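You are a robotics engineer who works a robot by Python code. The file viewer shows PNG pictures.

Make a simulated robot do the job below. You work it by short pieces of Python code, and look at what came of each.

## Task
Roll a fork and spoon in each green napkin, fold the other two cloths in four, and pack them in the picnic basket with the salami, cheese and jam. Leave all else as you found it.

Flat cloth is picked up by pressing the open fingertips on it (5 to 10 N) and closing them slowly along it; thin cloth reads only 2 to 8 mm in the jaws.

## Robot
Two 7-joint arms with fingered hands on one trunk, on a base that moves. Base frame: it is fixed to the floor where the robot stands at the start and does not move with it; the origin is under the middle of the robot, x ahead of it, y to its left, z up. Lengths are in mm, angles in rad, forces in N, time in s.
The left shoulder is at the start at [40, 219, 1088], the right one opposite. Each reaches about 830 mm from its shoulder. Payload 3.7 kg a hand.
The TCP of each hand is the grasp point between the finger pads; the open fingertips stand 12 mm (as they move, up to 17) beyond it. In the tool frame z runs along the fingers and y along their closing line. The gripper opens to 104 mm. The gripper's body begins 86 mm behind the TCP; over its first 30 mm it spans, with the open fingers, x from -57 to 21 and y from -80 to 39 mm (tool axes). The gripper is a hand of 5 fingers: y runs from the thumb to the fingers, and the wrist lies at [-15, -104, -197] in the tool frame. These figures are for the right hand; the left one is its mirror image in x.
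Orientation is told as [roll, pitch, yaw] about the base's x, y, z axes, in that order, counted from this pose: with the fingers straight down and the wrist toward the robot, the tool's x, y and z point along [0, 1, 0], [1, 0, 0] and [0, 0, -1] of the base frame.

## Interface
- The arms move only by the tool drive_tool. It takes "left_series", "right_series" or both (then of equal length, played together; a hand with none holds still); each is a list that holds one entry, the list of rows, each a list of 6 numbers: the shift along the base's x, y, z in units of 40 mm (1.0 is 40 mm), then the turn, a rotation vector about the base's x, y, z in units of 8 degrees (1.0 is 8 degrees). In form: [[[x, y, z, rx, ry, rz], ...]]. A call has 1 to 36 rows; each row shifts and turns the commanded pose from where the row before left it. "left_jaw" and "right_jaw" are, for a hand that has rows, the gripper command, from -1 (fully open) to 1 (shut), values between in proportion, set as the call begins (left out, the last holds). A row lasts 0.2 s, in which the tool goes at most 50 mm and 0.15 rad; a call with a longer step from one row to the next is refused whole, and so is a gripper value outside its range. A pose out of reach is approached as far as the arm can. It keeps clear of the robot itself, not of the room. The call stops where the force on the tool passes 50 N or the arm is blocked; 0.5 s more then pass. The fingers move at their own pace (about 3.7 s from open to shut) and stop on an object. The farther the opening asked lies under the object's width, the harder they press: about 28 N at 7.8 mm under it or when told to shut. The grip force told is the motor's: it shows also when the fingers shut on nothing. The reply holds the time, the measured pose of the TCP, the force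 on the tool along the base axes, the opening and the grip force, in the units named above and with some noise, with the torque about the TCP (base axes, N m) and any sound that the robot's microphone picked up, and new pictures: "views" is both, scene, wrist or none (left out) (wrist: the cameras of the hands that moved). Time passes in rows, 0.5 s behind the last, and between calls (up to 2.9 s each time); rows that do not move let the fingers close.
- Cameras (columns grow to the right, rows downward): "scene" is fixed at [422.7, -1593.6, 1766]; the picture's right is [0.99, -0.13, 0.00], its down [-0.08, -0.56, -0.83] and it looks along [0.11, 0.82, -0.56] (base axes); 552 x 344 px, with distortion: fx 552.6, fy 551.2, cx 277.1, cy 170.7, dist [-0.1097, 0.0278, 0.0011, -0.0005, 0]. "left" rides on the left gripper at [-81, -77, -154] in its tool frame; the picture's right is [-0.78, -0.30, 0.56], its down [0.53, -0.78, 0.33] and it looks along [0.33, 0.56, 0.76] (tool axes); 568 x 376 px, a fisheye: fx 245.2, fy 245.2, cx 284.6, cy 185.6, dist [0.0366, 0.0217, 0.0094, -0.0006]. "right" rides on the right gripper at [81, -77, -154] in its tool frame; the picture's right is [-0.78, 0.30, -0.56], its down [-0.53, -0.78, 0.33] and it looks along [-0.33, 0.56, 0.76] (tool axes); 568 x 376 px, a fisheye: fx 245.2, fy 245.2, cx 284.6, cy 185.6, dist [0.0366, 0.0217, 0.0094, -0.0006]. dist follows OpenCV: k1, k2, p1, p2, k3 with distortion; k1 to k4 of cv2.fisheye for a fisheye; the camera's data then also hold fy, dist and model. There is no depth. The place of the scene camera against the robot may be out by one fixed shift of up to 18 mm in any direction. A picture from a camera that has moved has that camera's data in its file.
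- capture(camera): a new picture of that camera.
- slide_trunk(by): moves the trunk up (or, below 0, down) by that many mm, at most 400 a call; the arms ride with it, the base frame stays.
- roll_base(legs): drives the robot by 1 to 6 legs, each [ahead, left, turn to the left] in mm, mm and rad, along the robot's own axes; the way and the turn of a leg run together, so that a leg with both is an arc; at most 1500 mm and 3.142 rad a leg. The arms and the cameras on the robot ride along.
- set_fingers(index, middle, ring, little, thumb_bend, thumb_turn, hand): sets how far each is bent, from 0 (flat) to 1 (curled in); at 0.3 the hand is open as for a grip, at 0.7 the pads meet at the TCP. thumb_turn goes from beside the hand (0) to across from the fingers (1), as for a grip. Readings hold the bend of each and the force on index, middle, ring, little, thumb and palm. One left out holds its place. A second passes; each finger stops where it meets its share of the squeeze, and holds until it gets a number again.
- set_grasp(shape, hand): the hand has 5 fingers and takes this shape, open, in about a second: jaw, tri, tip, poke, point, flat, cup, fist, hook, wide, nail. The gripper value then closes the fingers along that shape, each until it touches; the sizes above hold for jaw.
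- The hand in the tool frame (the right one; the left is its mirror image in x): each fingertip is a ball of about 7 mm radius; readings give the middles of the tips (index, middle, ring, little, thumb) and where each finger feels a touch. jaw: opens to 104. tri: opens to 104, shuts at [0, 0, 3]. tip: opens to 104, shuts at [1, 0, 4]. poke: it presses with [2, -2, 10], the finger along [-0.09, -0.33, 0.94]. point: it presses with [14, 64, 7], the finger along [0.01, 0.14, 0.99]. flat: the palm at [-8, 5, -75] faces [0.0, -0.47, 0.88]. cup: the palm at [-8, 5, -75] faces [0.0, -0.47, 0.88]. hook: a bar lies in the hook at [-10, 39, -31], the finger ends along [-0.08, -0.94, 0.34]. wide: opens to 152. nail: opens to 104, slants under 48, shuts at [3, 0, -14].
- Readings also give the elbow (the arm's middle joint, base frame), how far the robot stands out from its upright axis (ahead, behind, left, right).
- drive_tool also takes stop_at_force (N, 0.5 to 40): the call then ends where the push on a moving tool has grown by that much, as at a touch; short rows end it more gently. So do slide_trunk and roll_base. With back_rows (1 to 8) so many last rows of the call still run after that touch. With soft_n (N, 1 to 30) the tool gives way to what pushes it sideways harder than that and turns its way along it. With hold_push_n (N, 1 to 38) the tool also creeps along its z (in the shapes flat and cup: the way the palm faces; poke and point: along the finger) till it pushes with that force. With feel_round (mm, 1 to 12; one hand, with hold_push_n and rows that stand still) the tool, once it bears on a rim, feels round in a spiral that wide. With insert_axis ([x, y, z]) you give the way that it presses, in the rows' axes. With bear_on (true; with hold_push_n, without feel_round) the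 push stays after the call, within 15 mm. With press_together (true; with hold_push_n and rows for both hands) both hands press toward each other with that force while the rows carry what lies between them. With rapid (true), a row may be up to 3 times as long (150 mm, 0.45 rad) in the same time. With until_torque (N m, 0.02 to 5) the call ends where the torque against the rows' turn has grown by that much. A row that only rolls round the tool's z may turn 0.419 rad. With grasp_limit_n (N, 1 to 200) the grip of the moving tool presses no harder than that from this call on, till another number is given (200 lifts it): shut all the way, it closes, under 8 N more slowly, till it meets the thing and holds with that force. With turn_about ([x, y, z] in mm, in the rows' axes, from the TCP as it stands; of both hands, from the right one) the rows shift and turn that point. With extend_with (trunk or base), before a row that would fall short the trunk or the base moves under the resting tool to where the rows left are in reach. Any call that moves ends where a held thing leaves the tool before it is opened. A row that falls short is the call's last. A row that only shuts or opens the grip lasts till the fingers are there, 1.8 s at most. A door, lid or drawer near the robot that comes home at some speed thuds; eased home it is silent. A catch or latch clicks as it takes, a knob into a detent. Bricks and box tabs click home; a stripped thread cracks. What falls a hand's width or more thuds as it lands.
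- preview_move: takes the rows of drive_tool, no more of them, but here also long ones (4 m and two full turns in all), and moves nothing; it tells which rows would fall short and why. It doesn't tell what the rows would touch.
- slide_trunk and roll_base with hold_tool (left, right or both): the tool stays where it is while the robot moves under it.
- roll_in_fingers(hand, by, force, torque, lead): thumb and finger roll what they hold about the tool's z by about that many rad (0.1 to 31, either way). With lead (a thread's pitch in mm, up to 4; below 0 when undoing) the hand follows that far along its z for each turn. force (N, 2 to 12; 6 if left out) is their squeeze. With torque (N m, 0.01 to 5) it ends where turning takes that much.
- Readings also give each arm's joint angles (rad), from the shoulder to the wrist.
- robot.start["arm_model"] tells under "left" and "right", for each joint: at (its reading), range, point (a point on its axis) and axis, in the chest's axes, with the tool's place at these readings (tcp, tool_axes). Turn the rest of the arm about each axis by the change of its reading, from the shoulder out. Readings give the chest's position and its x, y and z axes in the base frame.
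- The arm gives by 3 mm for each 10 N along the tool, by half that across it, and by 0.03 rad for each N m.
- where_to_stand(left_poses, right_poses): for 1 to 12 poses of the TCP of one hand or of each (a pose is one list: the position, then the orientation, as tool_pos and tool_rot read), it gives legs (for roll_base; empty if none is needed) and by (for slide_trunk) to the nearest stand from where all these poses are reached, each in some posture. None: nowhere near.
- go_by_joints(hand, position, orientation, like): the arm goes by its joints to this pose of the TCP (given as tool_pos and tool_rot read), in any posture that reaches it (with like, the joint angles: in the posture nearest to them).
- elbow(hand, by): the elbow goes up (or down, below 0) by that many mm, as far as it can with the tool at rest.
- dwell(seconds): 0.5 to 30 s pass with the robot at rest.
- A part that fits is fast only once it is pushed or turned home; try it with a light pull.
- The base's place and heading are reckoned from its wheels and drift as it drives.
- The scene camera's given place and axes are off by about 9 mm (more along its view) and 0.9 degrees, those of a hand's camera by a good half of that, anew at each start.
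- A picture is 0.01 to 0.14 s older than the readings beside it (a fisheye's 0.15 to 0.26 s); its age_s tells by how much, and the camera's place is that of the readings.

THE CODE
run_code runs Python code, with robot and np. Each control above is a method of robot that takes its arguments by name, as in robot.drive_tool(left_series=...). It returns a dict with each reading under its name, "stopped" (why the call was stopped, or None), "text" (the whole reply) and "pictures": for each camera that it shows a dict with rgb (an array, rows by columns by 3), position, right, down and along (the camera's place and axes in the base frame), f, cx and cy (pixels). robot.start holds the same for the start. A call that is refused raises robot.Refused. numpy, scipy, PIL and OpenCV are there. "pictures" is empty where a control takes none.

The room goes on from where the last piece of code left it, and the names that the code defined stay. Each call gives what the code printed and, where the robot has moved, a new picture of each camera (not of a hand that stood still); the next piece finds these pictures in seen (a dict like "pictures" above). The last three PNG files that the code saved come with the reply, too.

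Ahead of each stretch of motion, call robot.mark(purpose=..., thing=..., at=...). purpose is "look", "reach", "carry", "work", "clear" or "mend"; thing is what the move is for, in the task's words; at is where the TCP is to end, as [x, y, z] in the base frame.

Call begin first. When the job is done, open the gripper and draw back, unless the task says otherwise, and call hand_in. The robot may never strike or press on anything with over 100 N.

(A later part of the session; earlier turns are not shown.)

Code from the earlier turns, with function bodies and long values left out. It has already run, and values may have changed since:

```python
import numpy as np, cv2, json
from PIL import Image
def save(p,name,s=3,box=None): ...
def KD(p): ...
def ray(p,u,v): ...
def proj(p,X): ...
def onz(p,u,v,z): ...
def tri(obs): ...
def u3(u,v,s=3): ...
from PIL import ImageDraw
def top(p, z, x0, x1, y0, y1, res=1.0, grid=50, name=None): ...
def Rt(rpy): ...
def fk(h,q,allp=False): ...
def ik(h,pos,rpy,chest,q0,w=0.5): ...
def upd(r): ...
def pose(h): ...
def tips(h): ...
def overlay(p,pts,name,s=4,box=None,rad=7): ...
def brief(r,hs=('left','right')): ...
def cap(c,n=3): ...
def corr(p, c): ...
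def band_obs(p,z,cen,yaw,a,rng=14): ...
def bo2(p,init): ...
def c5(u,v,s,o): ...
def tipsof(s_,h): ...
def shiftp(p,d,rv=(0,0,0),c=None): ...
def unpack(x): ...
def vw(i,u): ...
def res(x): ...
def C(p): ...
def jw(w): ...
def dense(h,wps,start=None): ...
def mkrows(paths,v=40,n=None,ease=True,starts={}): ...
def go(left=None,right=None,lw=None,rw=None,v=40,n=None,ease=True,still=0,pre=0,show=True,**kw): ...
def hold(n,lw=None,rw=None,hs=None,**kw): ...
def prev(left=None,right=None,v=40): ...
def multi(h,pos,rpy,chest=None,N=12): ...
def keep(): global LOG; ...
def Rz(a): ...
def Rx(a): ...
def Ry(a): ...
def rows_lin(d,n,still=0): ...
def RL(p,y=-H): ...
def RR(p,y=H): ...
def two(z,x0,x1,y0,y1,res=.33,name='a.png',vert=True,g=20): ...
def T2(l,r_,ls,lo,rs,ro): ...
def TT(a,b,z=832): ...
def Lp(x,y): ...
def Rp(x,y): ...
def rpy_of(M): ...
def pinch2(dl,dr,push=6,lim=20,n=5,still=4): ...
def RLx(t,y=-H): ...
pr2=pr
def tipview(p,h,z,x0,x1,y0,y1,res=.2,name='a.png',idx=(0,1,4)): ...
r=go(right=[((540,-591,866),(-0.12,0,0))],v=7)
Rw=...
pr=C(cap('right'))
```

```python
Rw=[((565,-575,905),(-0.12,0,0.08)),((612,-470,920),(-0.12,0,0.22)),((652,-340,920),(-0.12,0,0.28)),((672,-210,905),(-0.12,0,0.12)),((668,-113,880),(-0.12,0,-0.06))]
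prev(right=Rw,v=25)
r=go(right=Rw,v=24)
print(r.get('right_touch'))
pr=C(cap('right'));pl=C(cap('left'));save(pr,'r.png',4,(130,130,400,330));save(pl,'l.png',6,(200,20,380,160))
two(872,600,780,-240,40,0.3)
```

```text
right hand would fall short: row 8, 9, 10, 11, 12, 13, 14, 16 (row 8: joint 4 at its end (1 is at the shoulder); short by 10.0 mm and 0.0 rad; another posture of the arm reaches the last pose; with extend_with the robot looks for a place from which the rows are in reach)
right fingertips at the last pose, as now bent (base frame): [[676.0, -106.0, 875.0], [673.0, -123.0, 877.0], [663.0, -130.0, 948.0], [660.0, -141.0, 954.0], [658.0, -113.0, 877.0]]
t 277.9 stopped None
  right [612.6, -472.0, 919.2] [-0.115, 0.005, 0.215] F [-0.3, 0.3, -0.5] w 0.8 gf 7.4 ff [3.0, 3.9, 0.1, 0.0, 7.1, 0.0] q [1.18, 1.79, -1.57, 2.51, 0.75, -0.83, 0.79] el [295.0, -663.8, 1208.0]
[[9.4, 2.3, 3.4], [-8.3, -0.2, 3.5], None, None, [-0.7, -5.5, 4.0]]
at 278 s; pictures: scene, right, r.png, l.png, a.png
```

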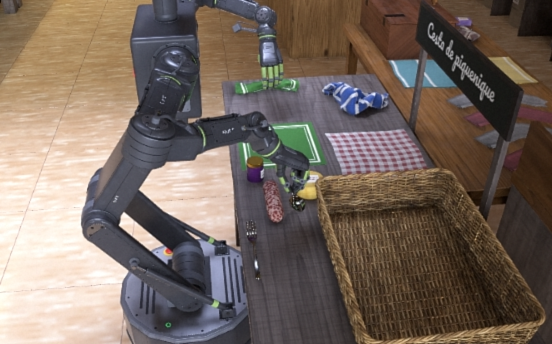

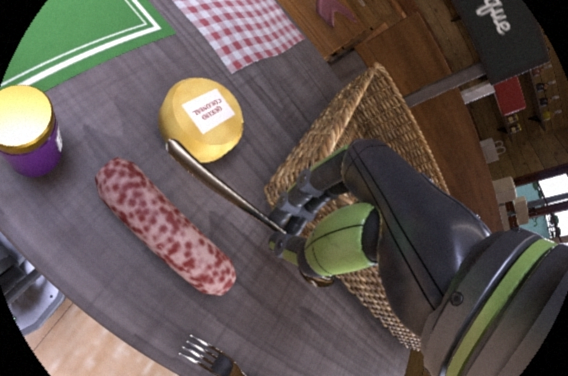

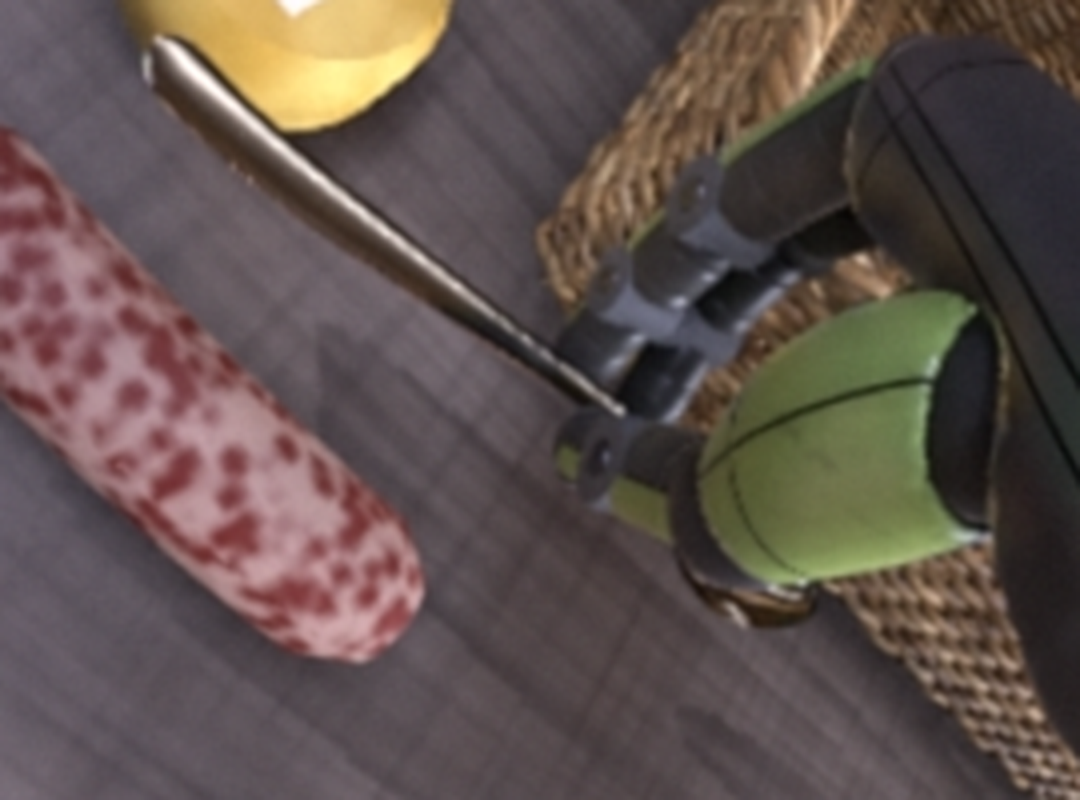

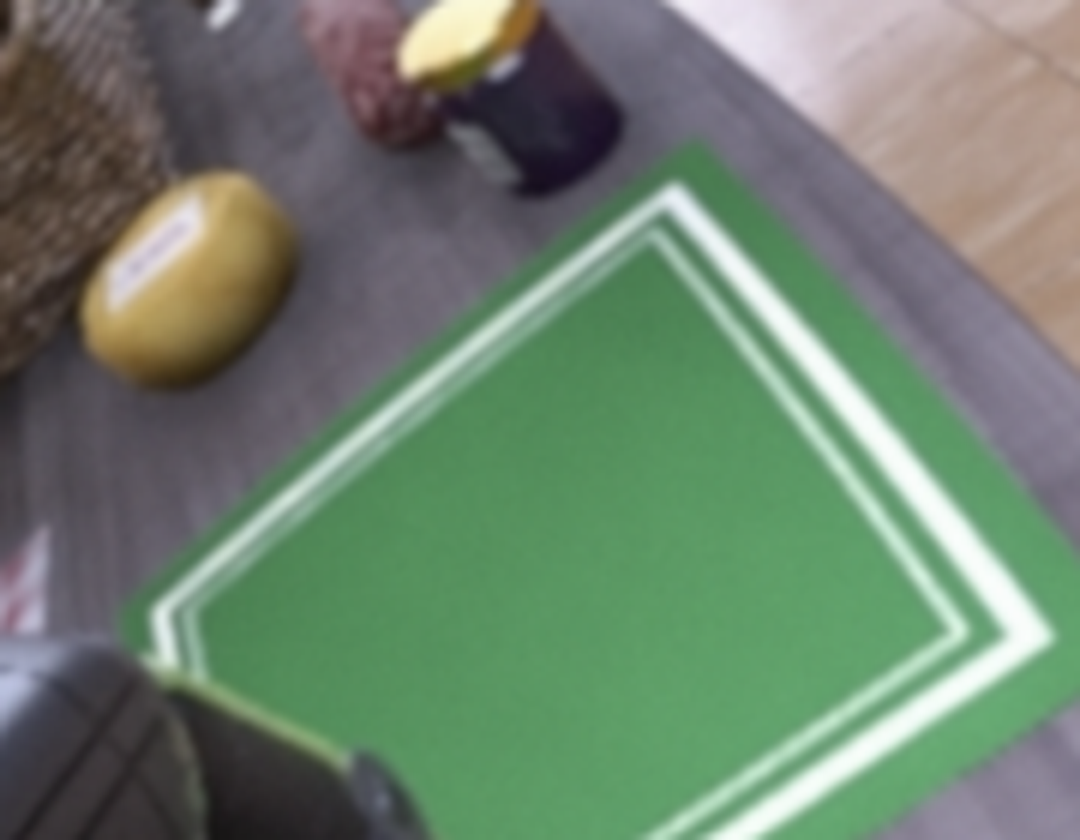

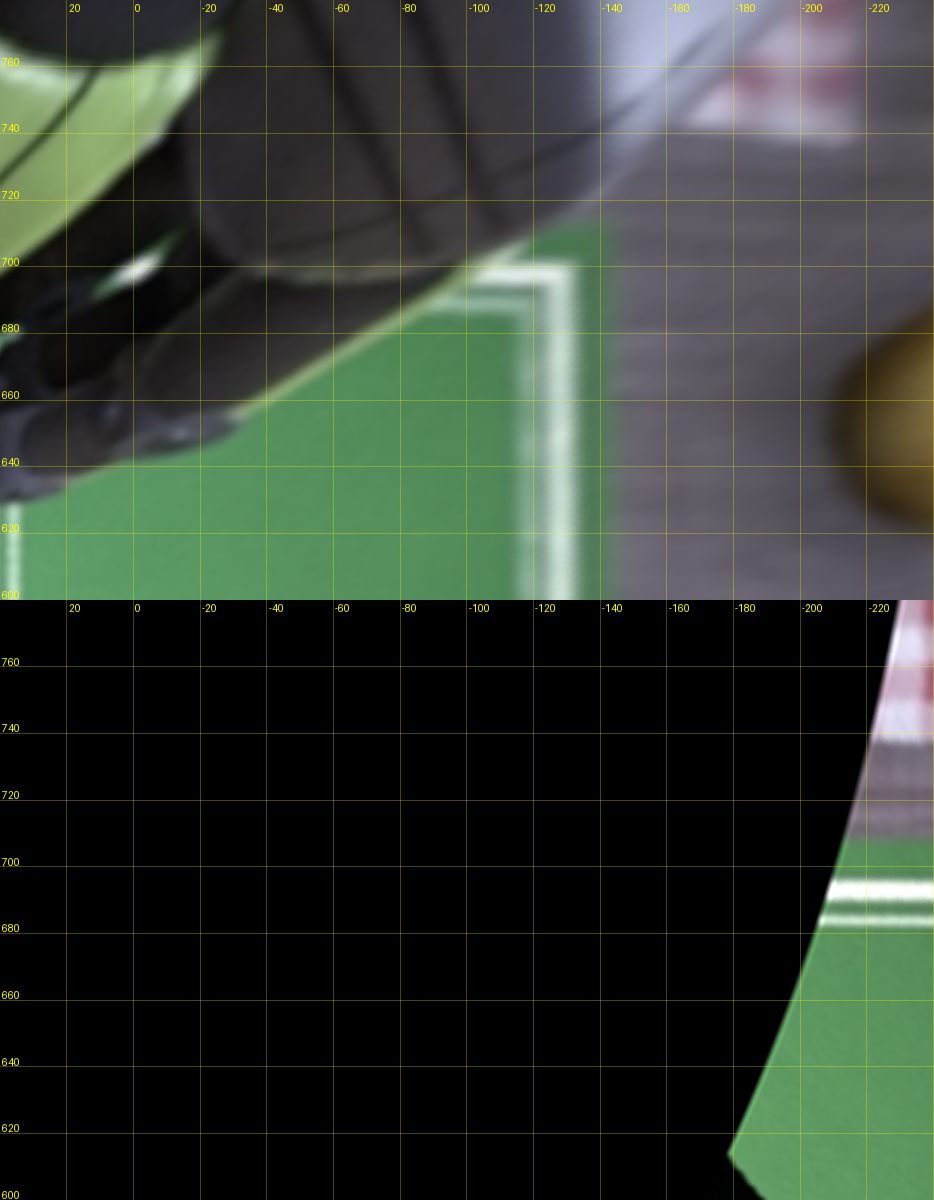

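```python
def reach_ok(left=None,right=None,v=40,n=None,ease=True):
    rows=mkrows({h:w for h,w in (('left',left),('right',right)) if w},v,n,ease)
    t=robot.preview_move(**{h+'_series':[x] for h,x in rows.items()})['text']
    ok='every row is in reach' in t
    if not ok: print(t)
    return ok
def gop(left=None,right=None,v=40,n=None,ease=True,**kw):
    if not reach_ok(left,right,v,n,ease): raise RuntimeError('not in reach')
    return go(left=left,right=right,v=v,n=n,ease=ease,**kw)
Rw=[((630,-420,920),(-0.12,0.25,0.15)),((655,-330,918),(-0.12,0.3,0.1)),((672,-210,900),(-0.12,0.25,0.0)),((668,-113,880),(-0.12,0.2,-0.06))]
r=gop(right=Rw,v=24)
print(r.get('right_touch'))
pr=C(cap('right'));pl=C(cap('left'));save(pr,'r.png',4,(130,130,400,330));save(pl,'l.png',6,(200,20,380,160))
two(872,600,780,-240,40,0.3)
```

```text
t 282.5 stopped None
  right [668.4, -112.4, 879.3] [-0.119, 0.199, -0.061] F [-0.3, 0.6, -0.2] w 0.2 gf 7.4 ff [2.9, 4.0, 0.0, 0.0, 6.9, 0.0] q [1.25, 0.2, -1.58, 1.96, 0.83, -1.81, 1.7] el [637.9, -393.0, 1087.0]
[[9.7, 2.3, 4.5], [-7.8, 0.6, 4.4], None, None, [-0.3, -4.7, 3.7]]
at 283 s; pictures: scene, right, r.png, l.png, a.png
```

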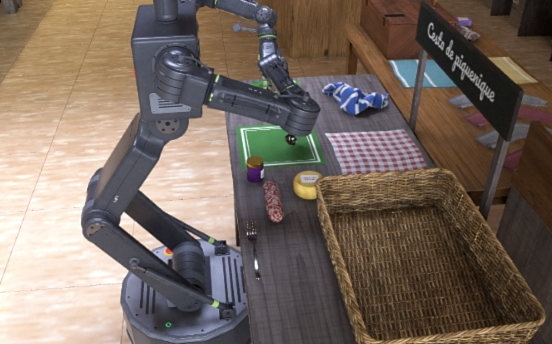

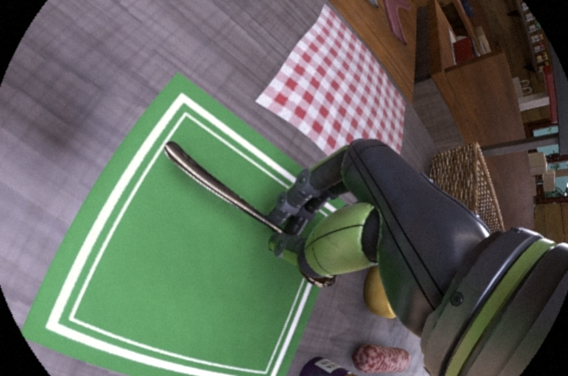

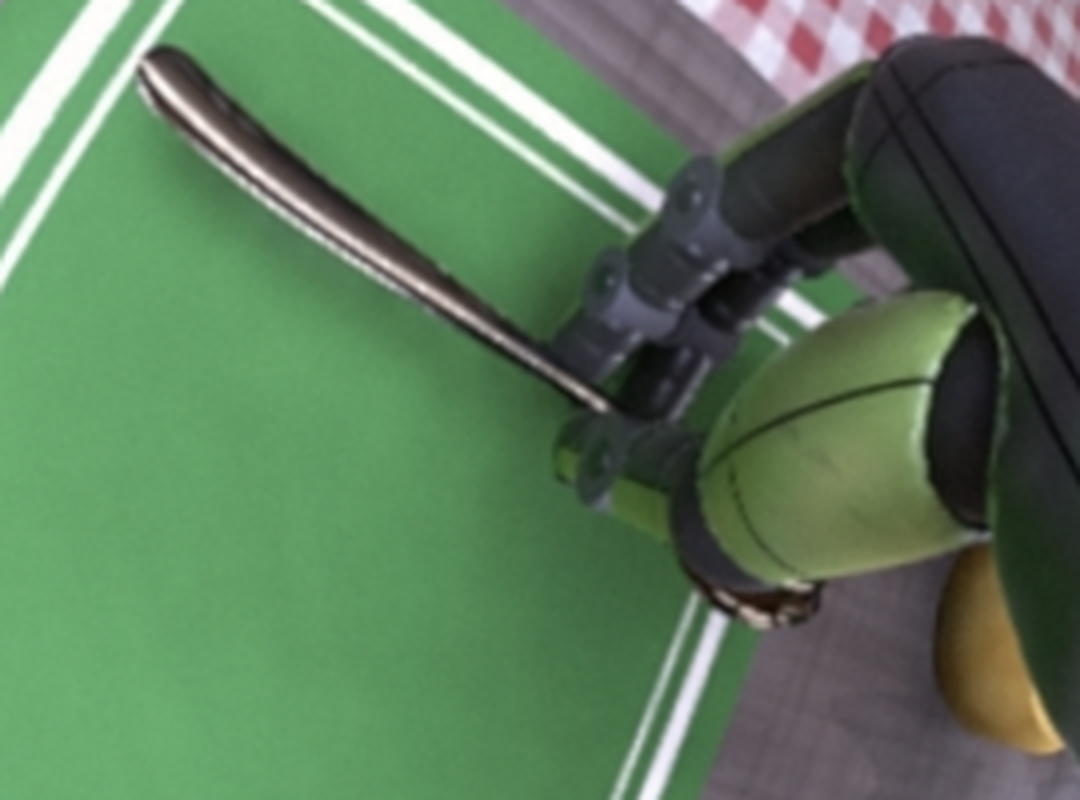

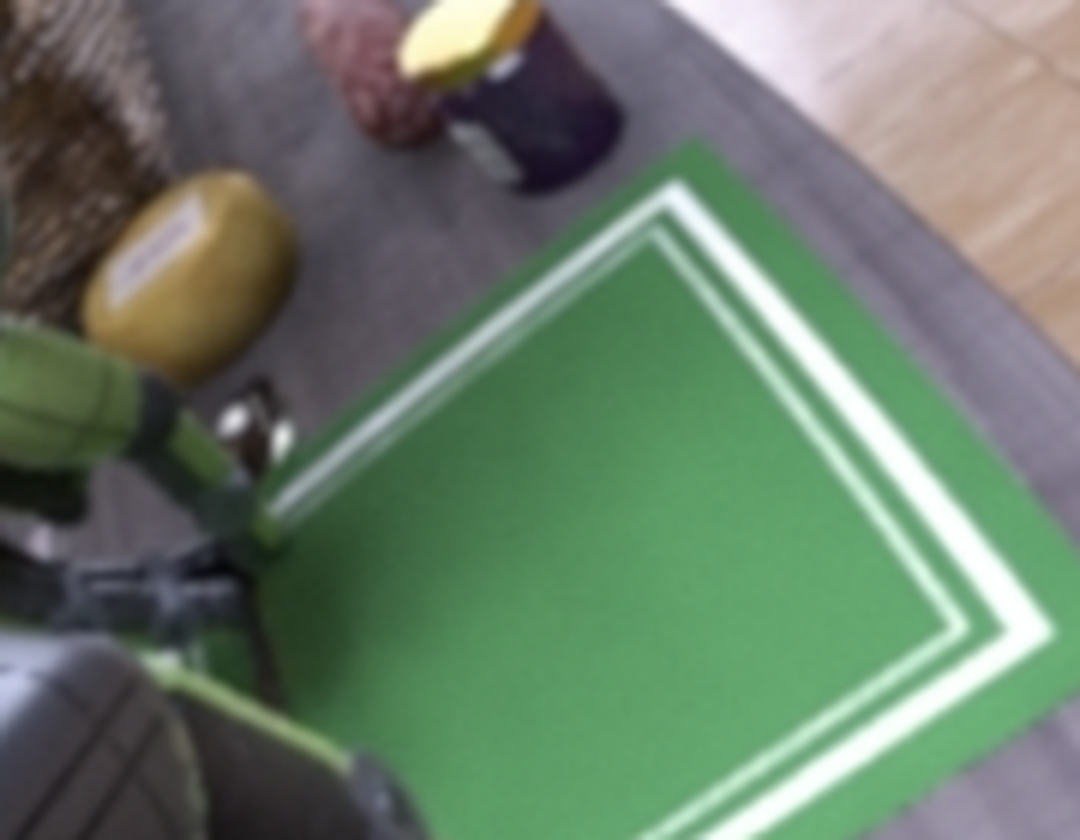

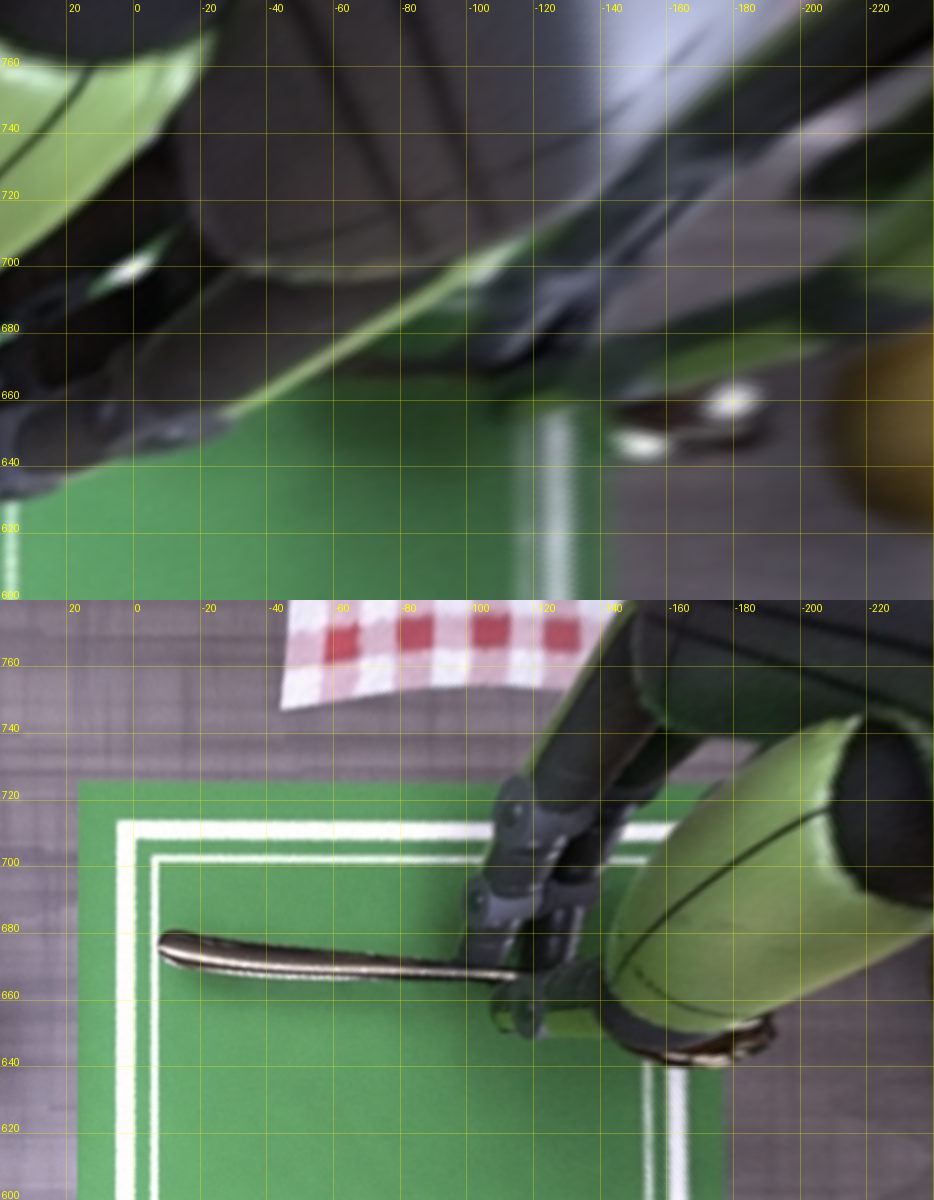

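```python
ps=C(cap('scene',6));save(ps,'s.png',16,(265,110,325,160))
print('bowl tip',tri([(pl,262/6+200,382/6+20),(pr,818/4+130,605/4+130)]))
print(proj(ps,np.array([[668,-112,875.],[668,-170,870],[650,-170,870],[686,-170,870],[668,-170,888],[668,-170,852]])).round(1))
```

```text
bowl tip (array([ 652.2, -205.9,  860.1]), [0.4, 0.4])
[[290.5 129.2]
 [293.4 140.2]
 [287.6 140.6]
 [299.2 139.8]
 [293.5 135.2]
 [293.3 145.1]]
at 283 s; pictures: s.png
```

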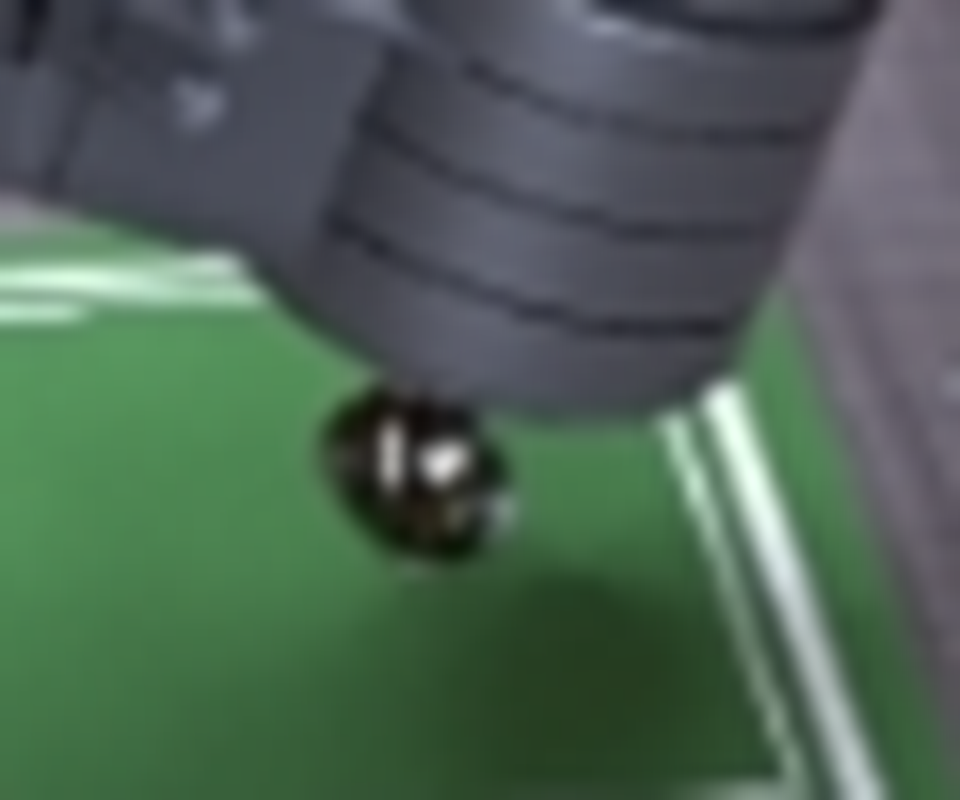

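```python
r=gop(right=[((669,-112,858),(-0.19,0.05,0.02)),((669,-112,841),(-0.21,0.0,0.035))],v=9,still=1)
robot.mark(purpose='clear',thing='spoon',at=[669,-112,900])
r=hold(4,rw=22)
r=go(right=[((669,-116,865),(-0.15,0.05,0.03)),((666,-170,900),(-0.05,0.2,0.03))],v=20)
pr=C(cap('right'));pl=C(cap('left'))
two(828,600,780,-240,40,0.3)
```

```text
t 285.0 stopped None
  right [669.0, -112.2, 842.9] [-0.216, 0.003, 0.032] F [-0.3, 0.2, 1.3] w 0.2 gf 7.1 ff [2.1, 3.2, 0.0, 0.0, 4.8, 0.1] q [1.22, 0.13, -1.78, 1.96, 0.58, -1.83, 1.73] el [635.9, -372.0, 1076.0]
t 286.8 stopped None
  right [668.6, -112.2, 842.5] [-0.216, 0.005, 0.032] F [-0.4, 0.5, 0.1] w 21.2 gf 0.1 ff [0.0, 0.0, 0.1, 0.1, 0.0, 0.0] q [1.22, 0.13, -1.78, 1.96, 0.58, -1.83, 1.73] el [636.0, -372.1, 1075.0]
t 288.7 stopped None
  right [666.4, -170.3, 899.3] [-0.052, 0.19, 0.035] F [-0.3, 0.5, 0.1] w 21.2 gf 0.1 ff [0.0, 0.0, 0.1, 0.1, 0.0, 0.1] q [1.28, 0.46, -1.55, 2.17, 0.84, -1.7, 1.61] el [621.0, -471.1, 1103.9]
at 289 s; pictures: scene, right, a.png
```

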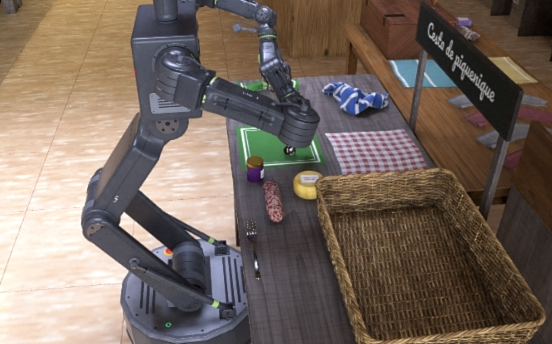

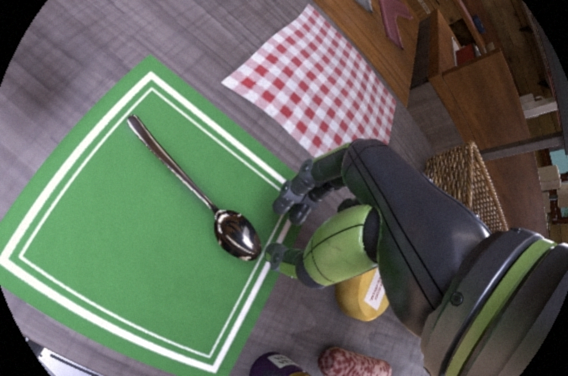

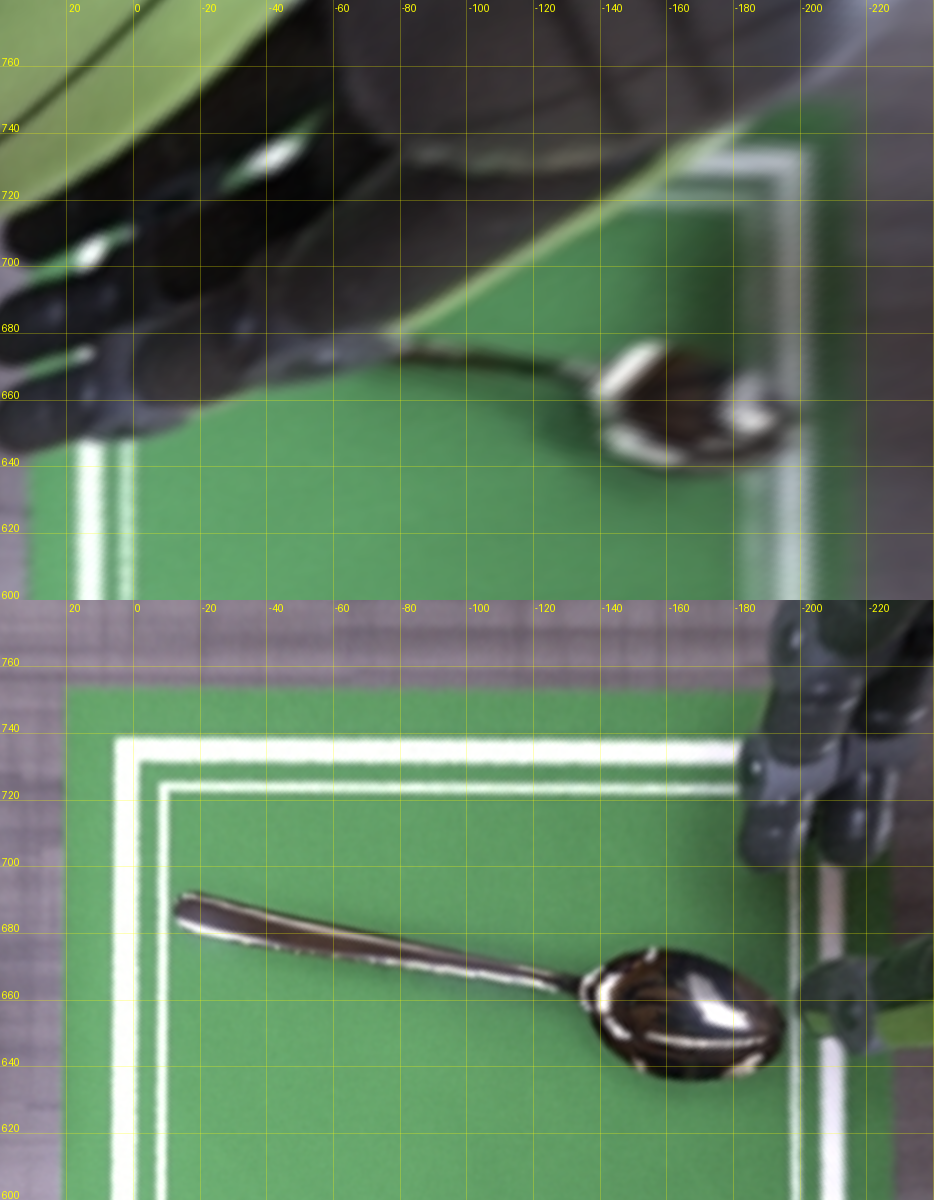

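```python
robot.mark(purpose='reach',thing='fork',at=[502,-585,833.5])
Rw=[((655,-330,915),(0,0.3,0.08)),((610,-470,915),(0,0.25,0.05)),((530,-575,900),(0.05,0.05,0)),((503,-585,872),(0.07,0,0))]
r=gop(right=Rw,v=36)
pr=C(cap('right'))
ims=[]
for z in (824,828,832,836):
    ims.append([top(q,z,480,530,-700,-480,0.3,10) for q in (pr2,pr)])
w,h=ims[0][0].size;W=Image.new('RGB',(2*w,4*h))
for i,a in enumerate(ims):
    for j,m in enumerate(a): W.paste(m,(j*w,i*h))
W.save('a.png');print(pr['position'],pr2['position'])
```

```text
t 292.5 stopped None
  right [501.0, -586.4, 871.8] [0.073, 0.007, 0.0] F [-0.2, 0.4, 0.0] w 21.2 gf 0.1 ff [0.0, 0.0, 0.1, 0.1, 0.0, 0.0] q [1.12, 2.24, -1.89, 2.26, 1.39, -0.24, 0.05] el [176.0, -613.0, 1259.9]
[ 426.566 -516.415 1029.319] [ 480.285 -558.647 1067.34 ]
at 292 s; pictures: scene, right, a.png
```

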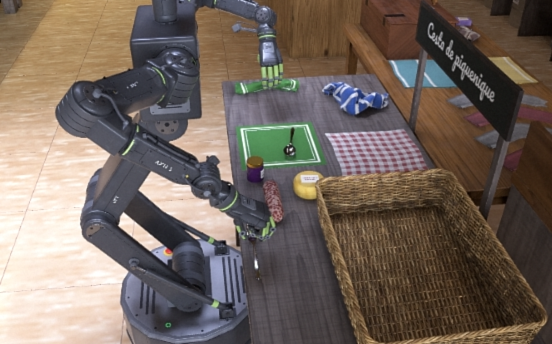

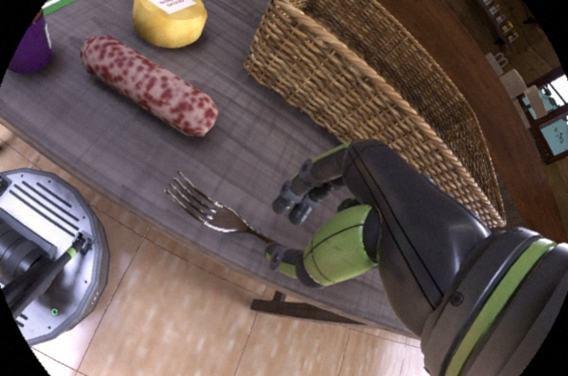

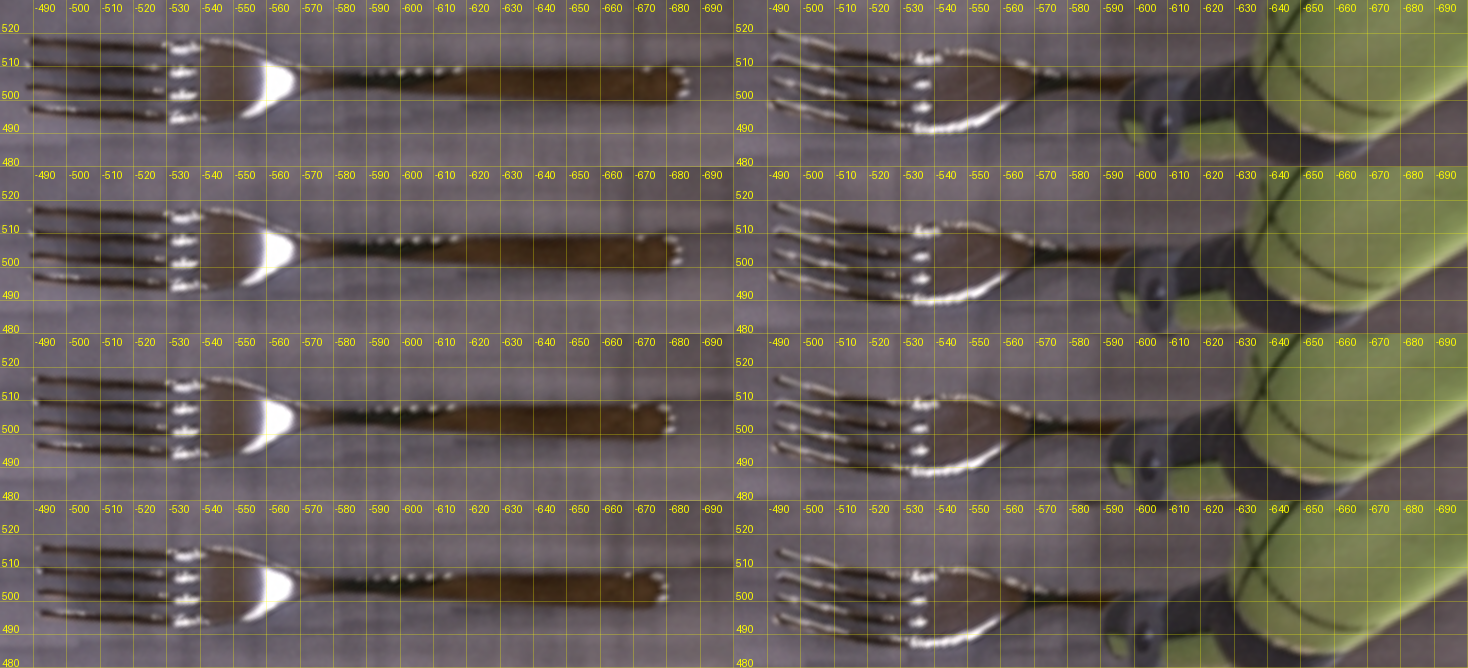

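```python
r=go(right=[((504,-584,850),(0.06,0,0)),((504,-584,833),(0.05,0,0))],v=6,still=1)
print(tips('right').round(1))
pr=C(cap('right'));tipview(pr,'right',827,470,550,-700,-470)
```

```text
t 295.3 stopped None
  right [505.3, -582.3, 833.4] [0.056, -0.002, -0.002] F [-0.2, -0.2, 0.9] w 21.6 gf 0.1 ff [0.0, 0.8, 0.0, 0.0, 0.0, 0.0] q [1.36, 2.19, -2.13, 2.22, 1.06, -0.28, 0.26] el [171.1, -618.9, 1212.1]
[[ 523.4 -573.2  830.1]
 [ 523.7 -591.   829.1]
 [ 498.  -609.7  888.9]
 [ 496.4 -621.8  893.3]
 [ 486.  -581.1  830.6]]
at 295 s; pictures: scene, right, a.png
```

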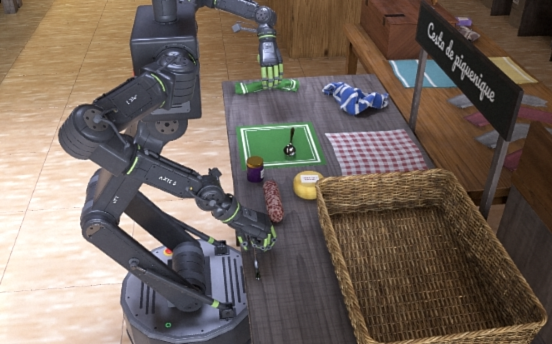

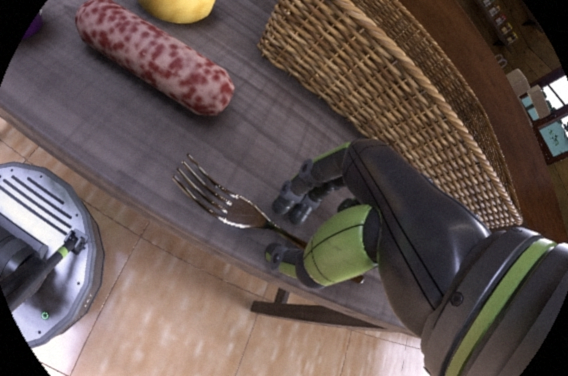

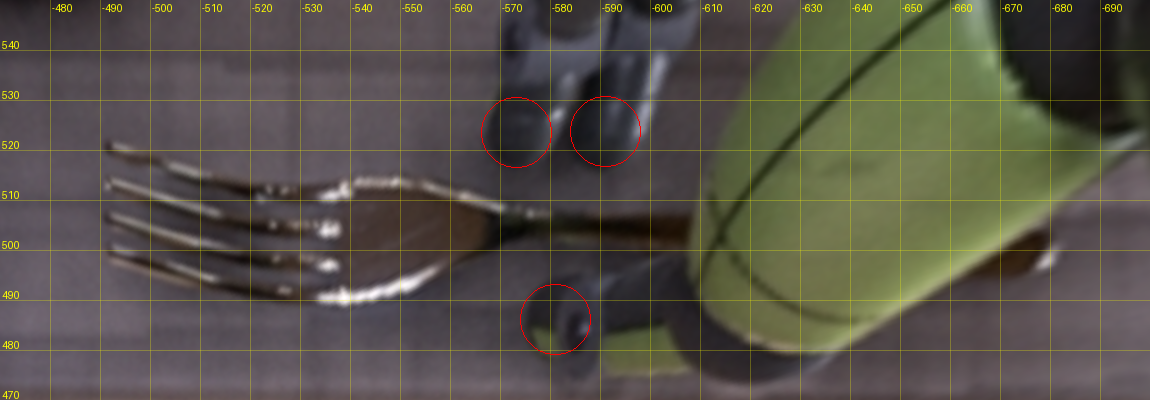

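```python
r=hold(7,rw=0,grasp_limit_n=7)
print(tips('right').round(1),r.get('right_touch'))
```

```text
t 297.9 stopped None
  right [505.4, -582.3, 833.3] [0.056, -0.002, -0.002] F [-0.1, -0.3, 0.3] w 2.0 gf 6.7 ff [3.9, 4.3, 0.0, 0.0, 7.2, 0.0] q [1.36, 2.19, -2.13, 2.22, 1.06, -0.28, 0.26] el [171.1, -618.9, 1212.1]
[[ 510.5 -573.1  830.3]
 [ 511.9 -590.4  828.7]
 [ 500.3 -611.   896.8]
 [ 500.4 -623.6  900.9]
 [ 494.2 -582.8  830.2]] [[10.4, 0.9, 3.6], [-10.0, 3.2, 5.6], None, None, [0.3, -5.0, 3.8]]
at 298 s; pictures: scene, right
```

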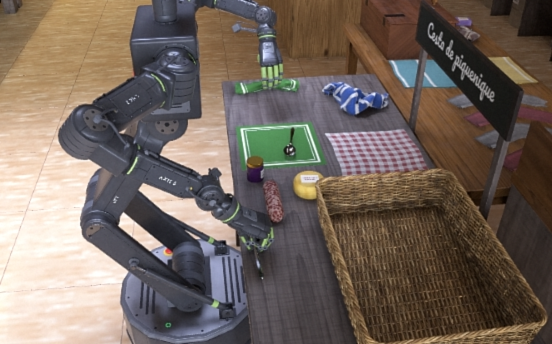

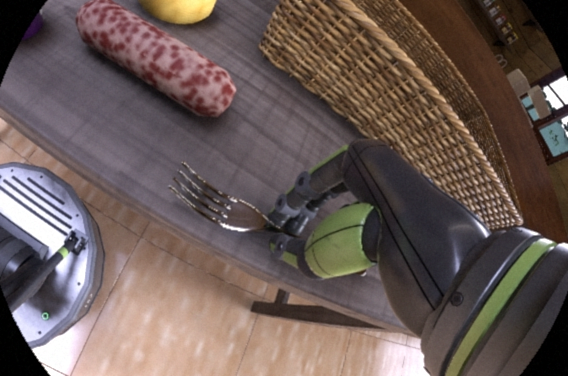

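```python
robot.mark(purpose='carry',thing='fork',at=[664,-100,848])
r=gop(right=[((509,-583,848),(0.05,0,0)),((522,-582,866),(0.04,0.03,0))],v=7)
print(r.get('right_touch'))
pr=C(cap('right'));save(pr,'r.png',4,(130,130,400,330))
```

```text
t 300.0 stopped None
  right [522.6, -582.2, 865.3] [0.04, 0.03, 0.0] F [-0.2, 0.1, -0.4] w 1.2 gf 7.1 ff [3.9, 3.4, 0.0, 0.1, 7.0, 0.0] q [1.29, 2.18, -1.94, 2.27, 1.14, -0.4, 0.28] el [179.0, -622.0, 1226.2]
[[10.0, 1.1, 4.1], [-8.4, 1.9, 3.5], None, None, [-1.1, -6.2, 2.9]]
at 300 s; pictures: scene, right, r.png
```

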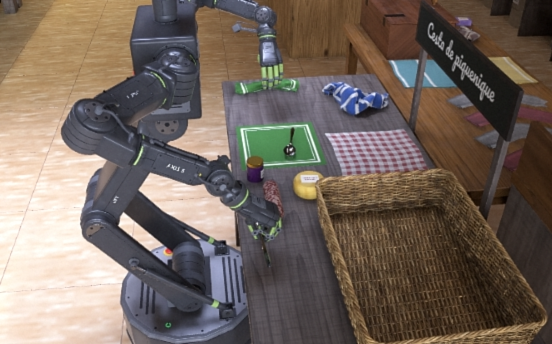

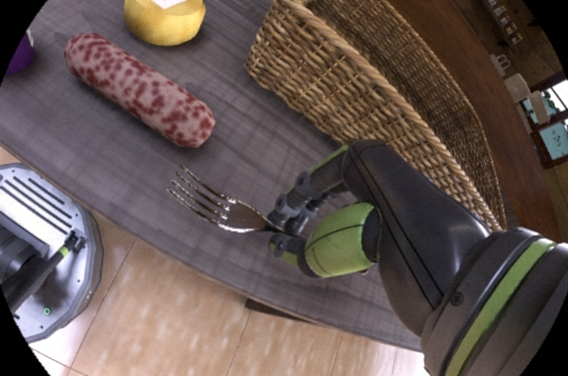

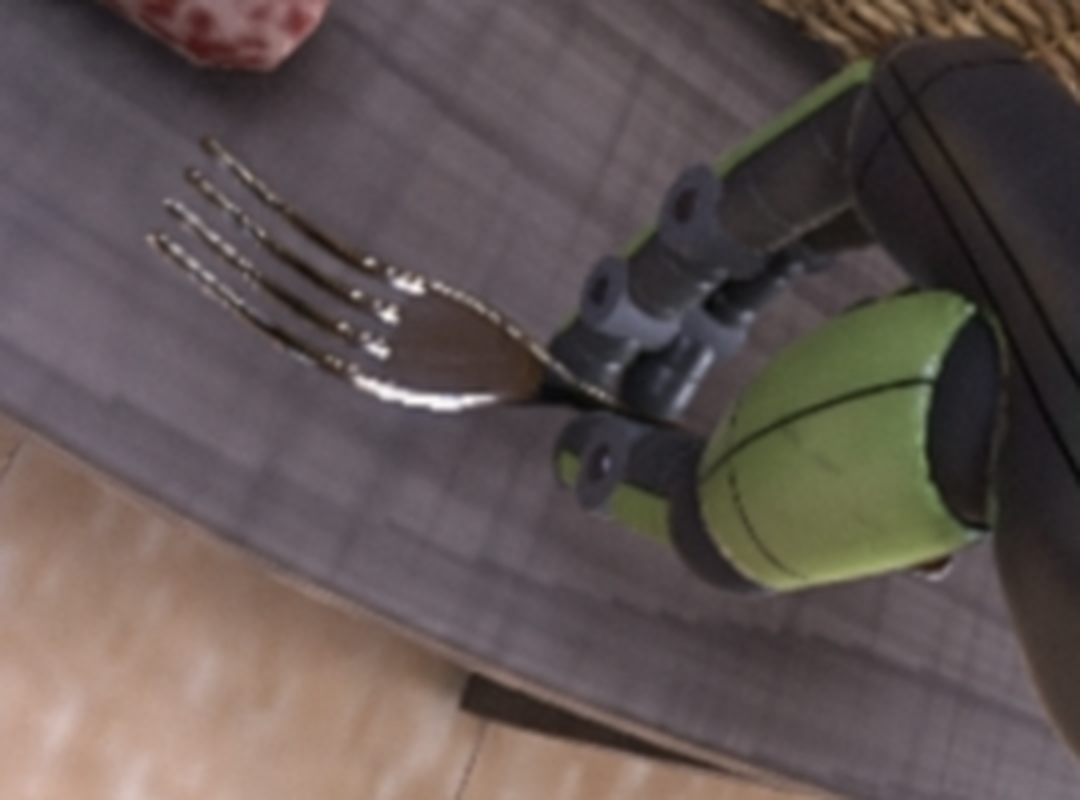

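```python
Rw=[((560,-560,905),(0.03,0.12,0)),((612,-470,918),(0.03,0.27,0.08)),((655,-330,916),(0.03,0.3,0.08)),((671,-200,895),(0.04,0.2,0.03)),((668,-100,868),(0.05,0.05,0))]
r=gop(right=Rw,v=24)
print(r.get('right_touch'))
pr=C(cap('right'));pl=C(cap('left'))
ims=[top(pr,z,620,730,-230,30,0.25,10) for z in (828,862)]
w,h=ims[0].size;W=Image.new('RGB',(w,2*h));W.paste(ims[0],(0,0));W.paste(ims[1],(0,h));W.save('a.png')
top(pl,862,620,730,-230,30,0.25,10,name='b.png')
```

```text
t 306.2 stopped None
  right [667.8, -99.8, 869.0] [0.047, 0.049, 0.0] F [0.0, 0.2, -0.4] w 0.2 gf 7.5 ff [4.7, 2.8, 0.0, 0.1, 7.2, 0.0] q [1.24, 0.26, -1.69, 2.08, 0.6, -1.67, 1.84] el [633.0, -412.0, 1084.0]
[[8.7, -0.1, 2.9], [-10.2, 2.4, 4.7], None, None, [1.1, -6.0, 3.6]]
at 306 s; pictures: scene, right, a.png, b.png
```

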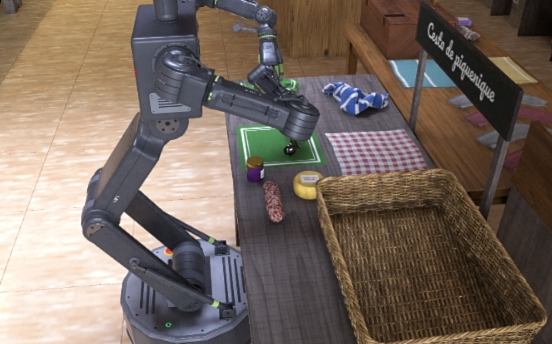

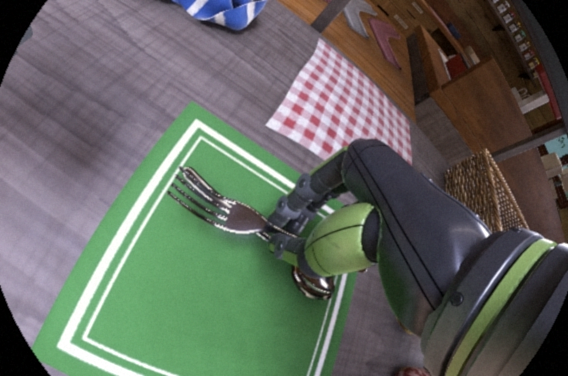

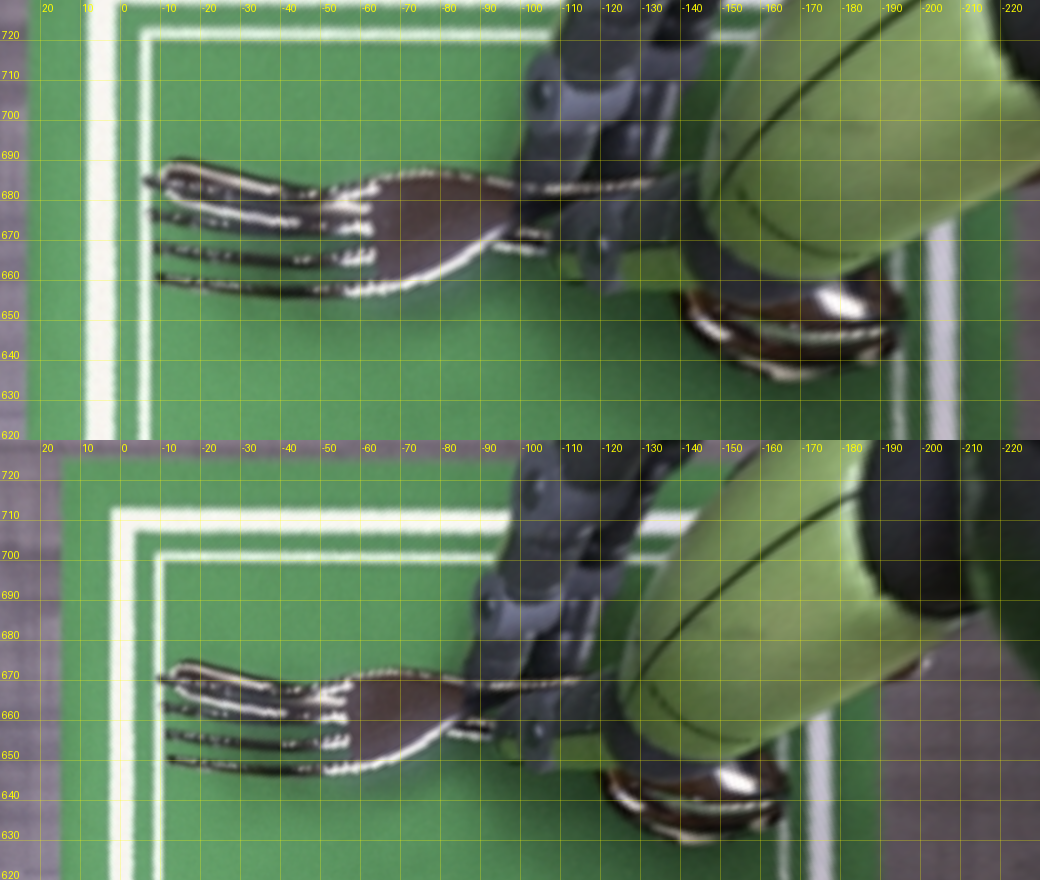

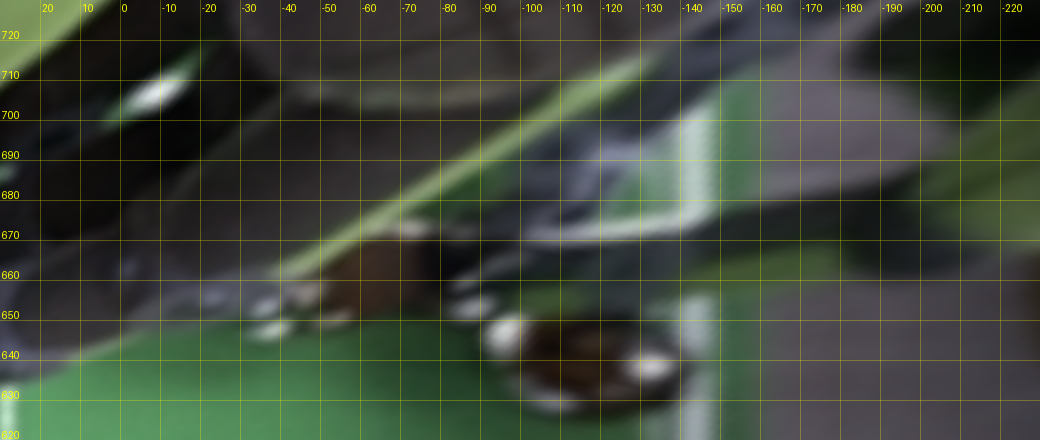

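```python
r=gop(right=[((667,-98,847),(0.03,0.02,-0.02))],v=6,still=1)
robot.mark(purpose='clear',thing='fork',at=[667,-98,880])
r=hold(4,rw=22)
robot.mark(purpose='reach',thing='green napkin',at=[745,-199,836])
r=gop(right=[((668,-102,875),(0.03,0.03,0)),((705,-160,895),RR(0,0.8)),((742,-197,880),RR(0))],left=[((630,110,930),RL(0)),((690,60,915),RL(0)),((742,10,890),RL(0))],rw=31,v=35)
pr=C(cap('right'));pl=C(cap('left'))
two(824,600,790,-260,60,0.33)
```

```text
t 307.9 stopped None
  right [667.0, -98.4, 846.6] [0.031, 0.021, -0.024] F [-0.1, 0.2, -0.4] w 0.2 gf 6.7 ff [4.7, 2.7, 0.0, 0.0, 7.4, 0.0] q [1.21, 0.23, -1.75, 2.05, 0.53, -1.67, 1.89] el [630.9, -403.0, 1073.9]
t 309.7 stopped None
  right [666.8, -98.3, 846.6] [0.031, 0.021, -0.024] F [-0.2, 0.3, 0.0] w 22.8 gf 0.1 ff [0.0, 0.0, 0.1, 0.0, 0.0, 0.1] q [1.21, 0.23, -1.75, 2.05, 0.53, -1.68, 1.89] el [630.9, -403.0, 1073.9]
t 313.8 stopped None
  left [742.0, 8.9, 890.2] [0.003, 0.003, -1.572] F [0.2, -0.2, -0.1] w 39.2 gf 0.1 ff [0.0, 0.1, 0.1, 0.0, 0.0, 0.0] q [1.24, 0.86, -1.44, 1.72, 1.82, -1.02, -0.89] el [546.0, 317.0, 1121.1]
  right [741.7, -197.4, 880.1] [0.002, -0.002, 1.576] F [-0.2, 0.4, 0.0] w 29.6 gf 0.1 ff [0.1, 0.1, 0.0, 0.0, 0.1, 0.0] q [1.47, 0.69, -1.79, 1.7, 1.9, -0.78, -0.78] el [595.9, -536.0, 1158.9]
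at 314 s; pictures: scene, right, left, a.png
```

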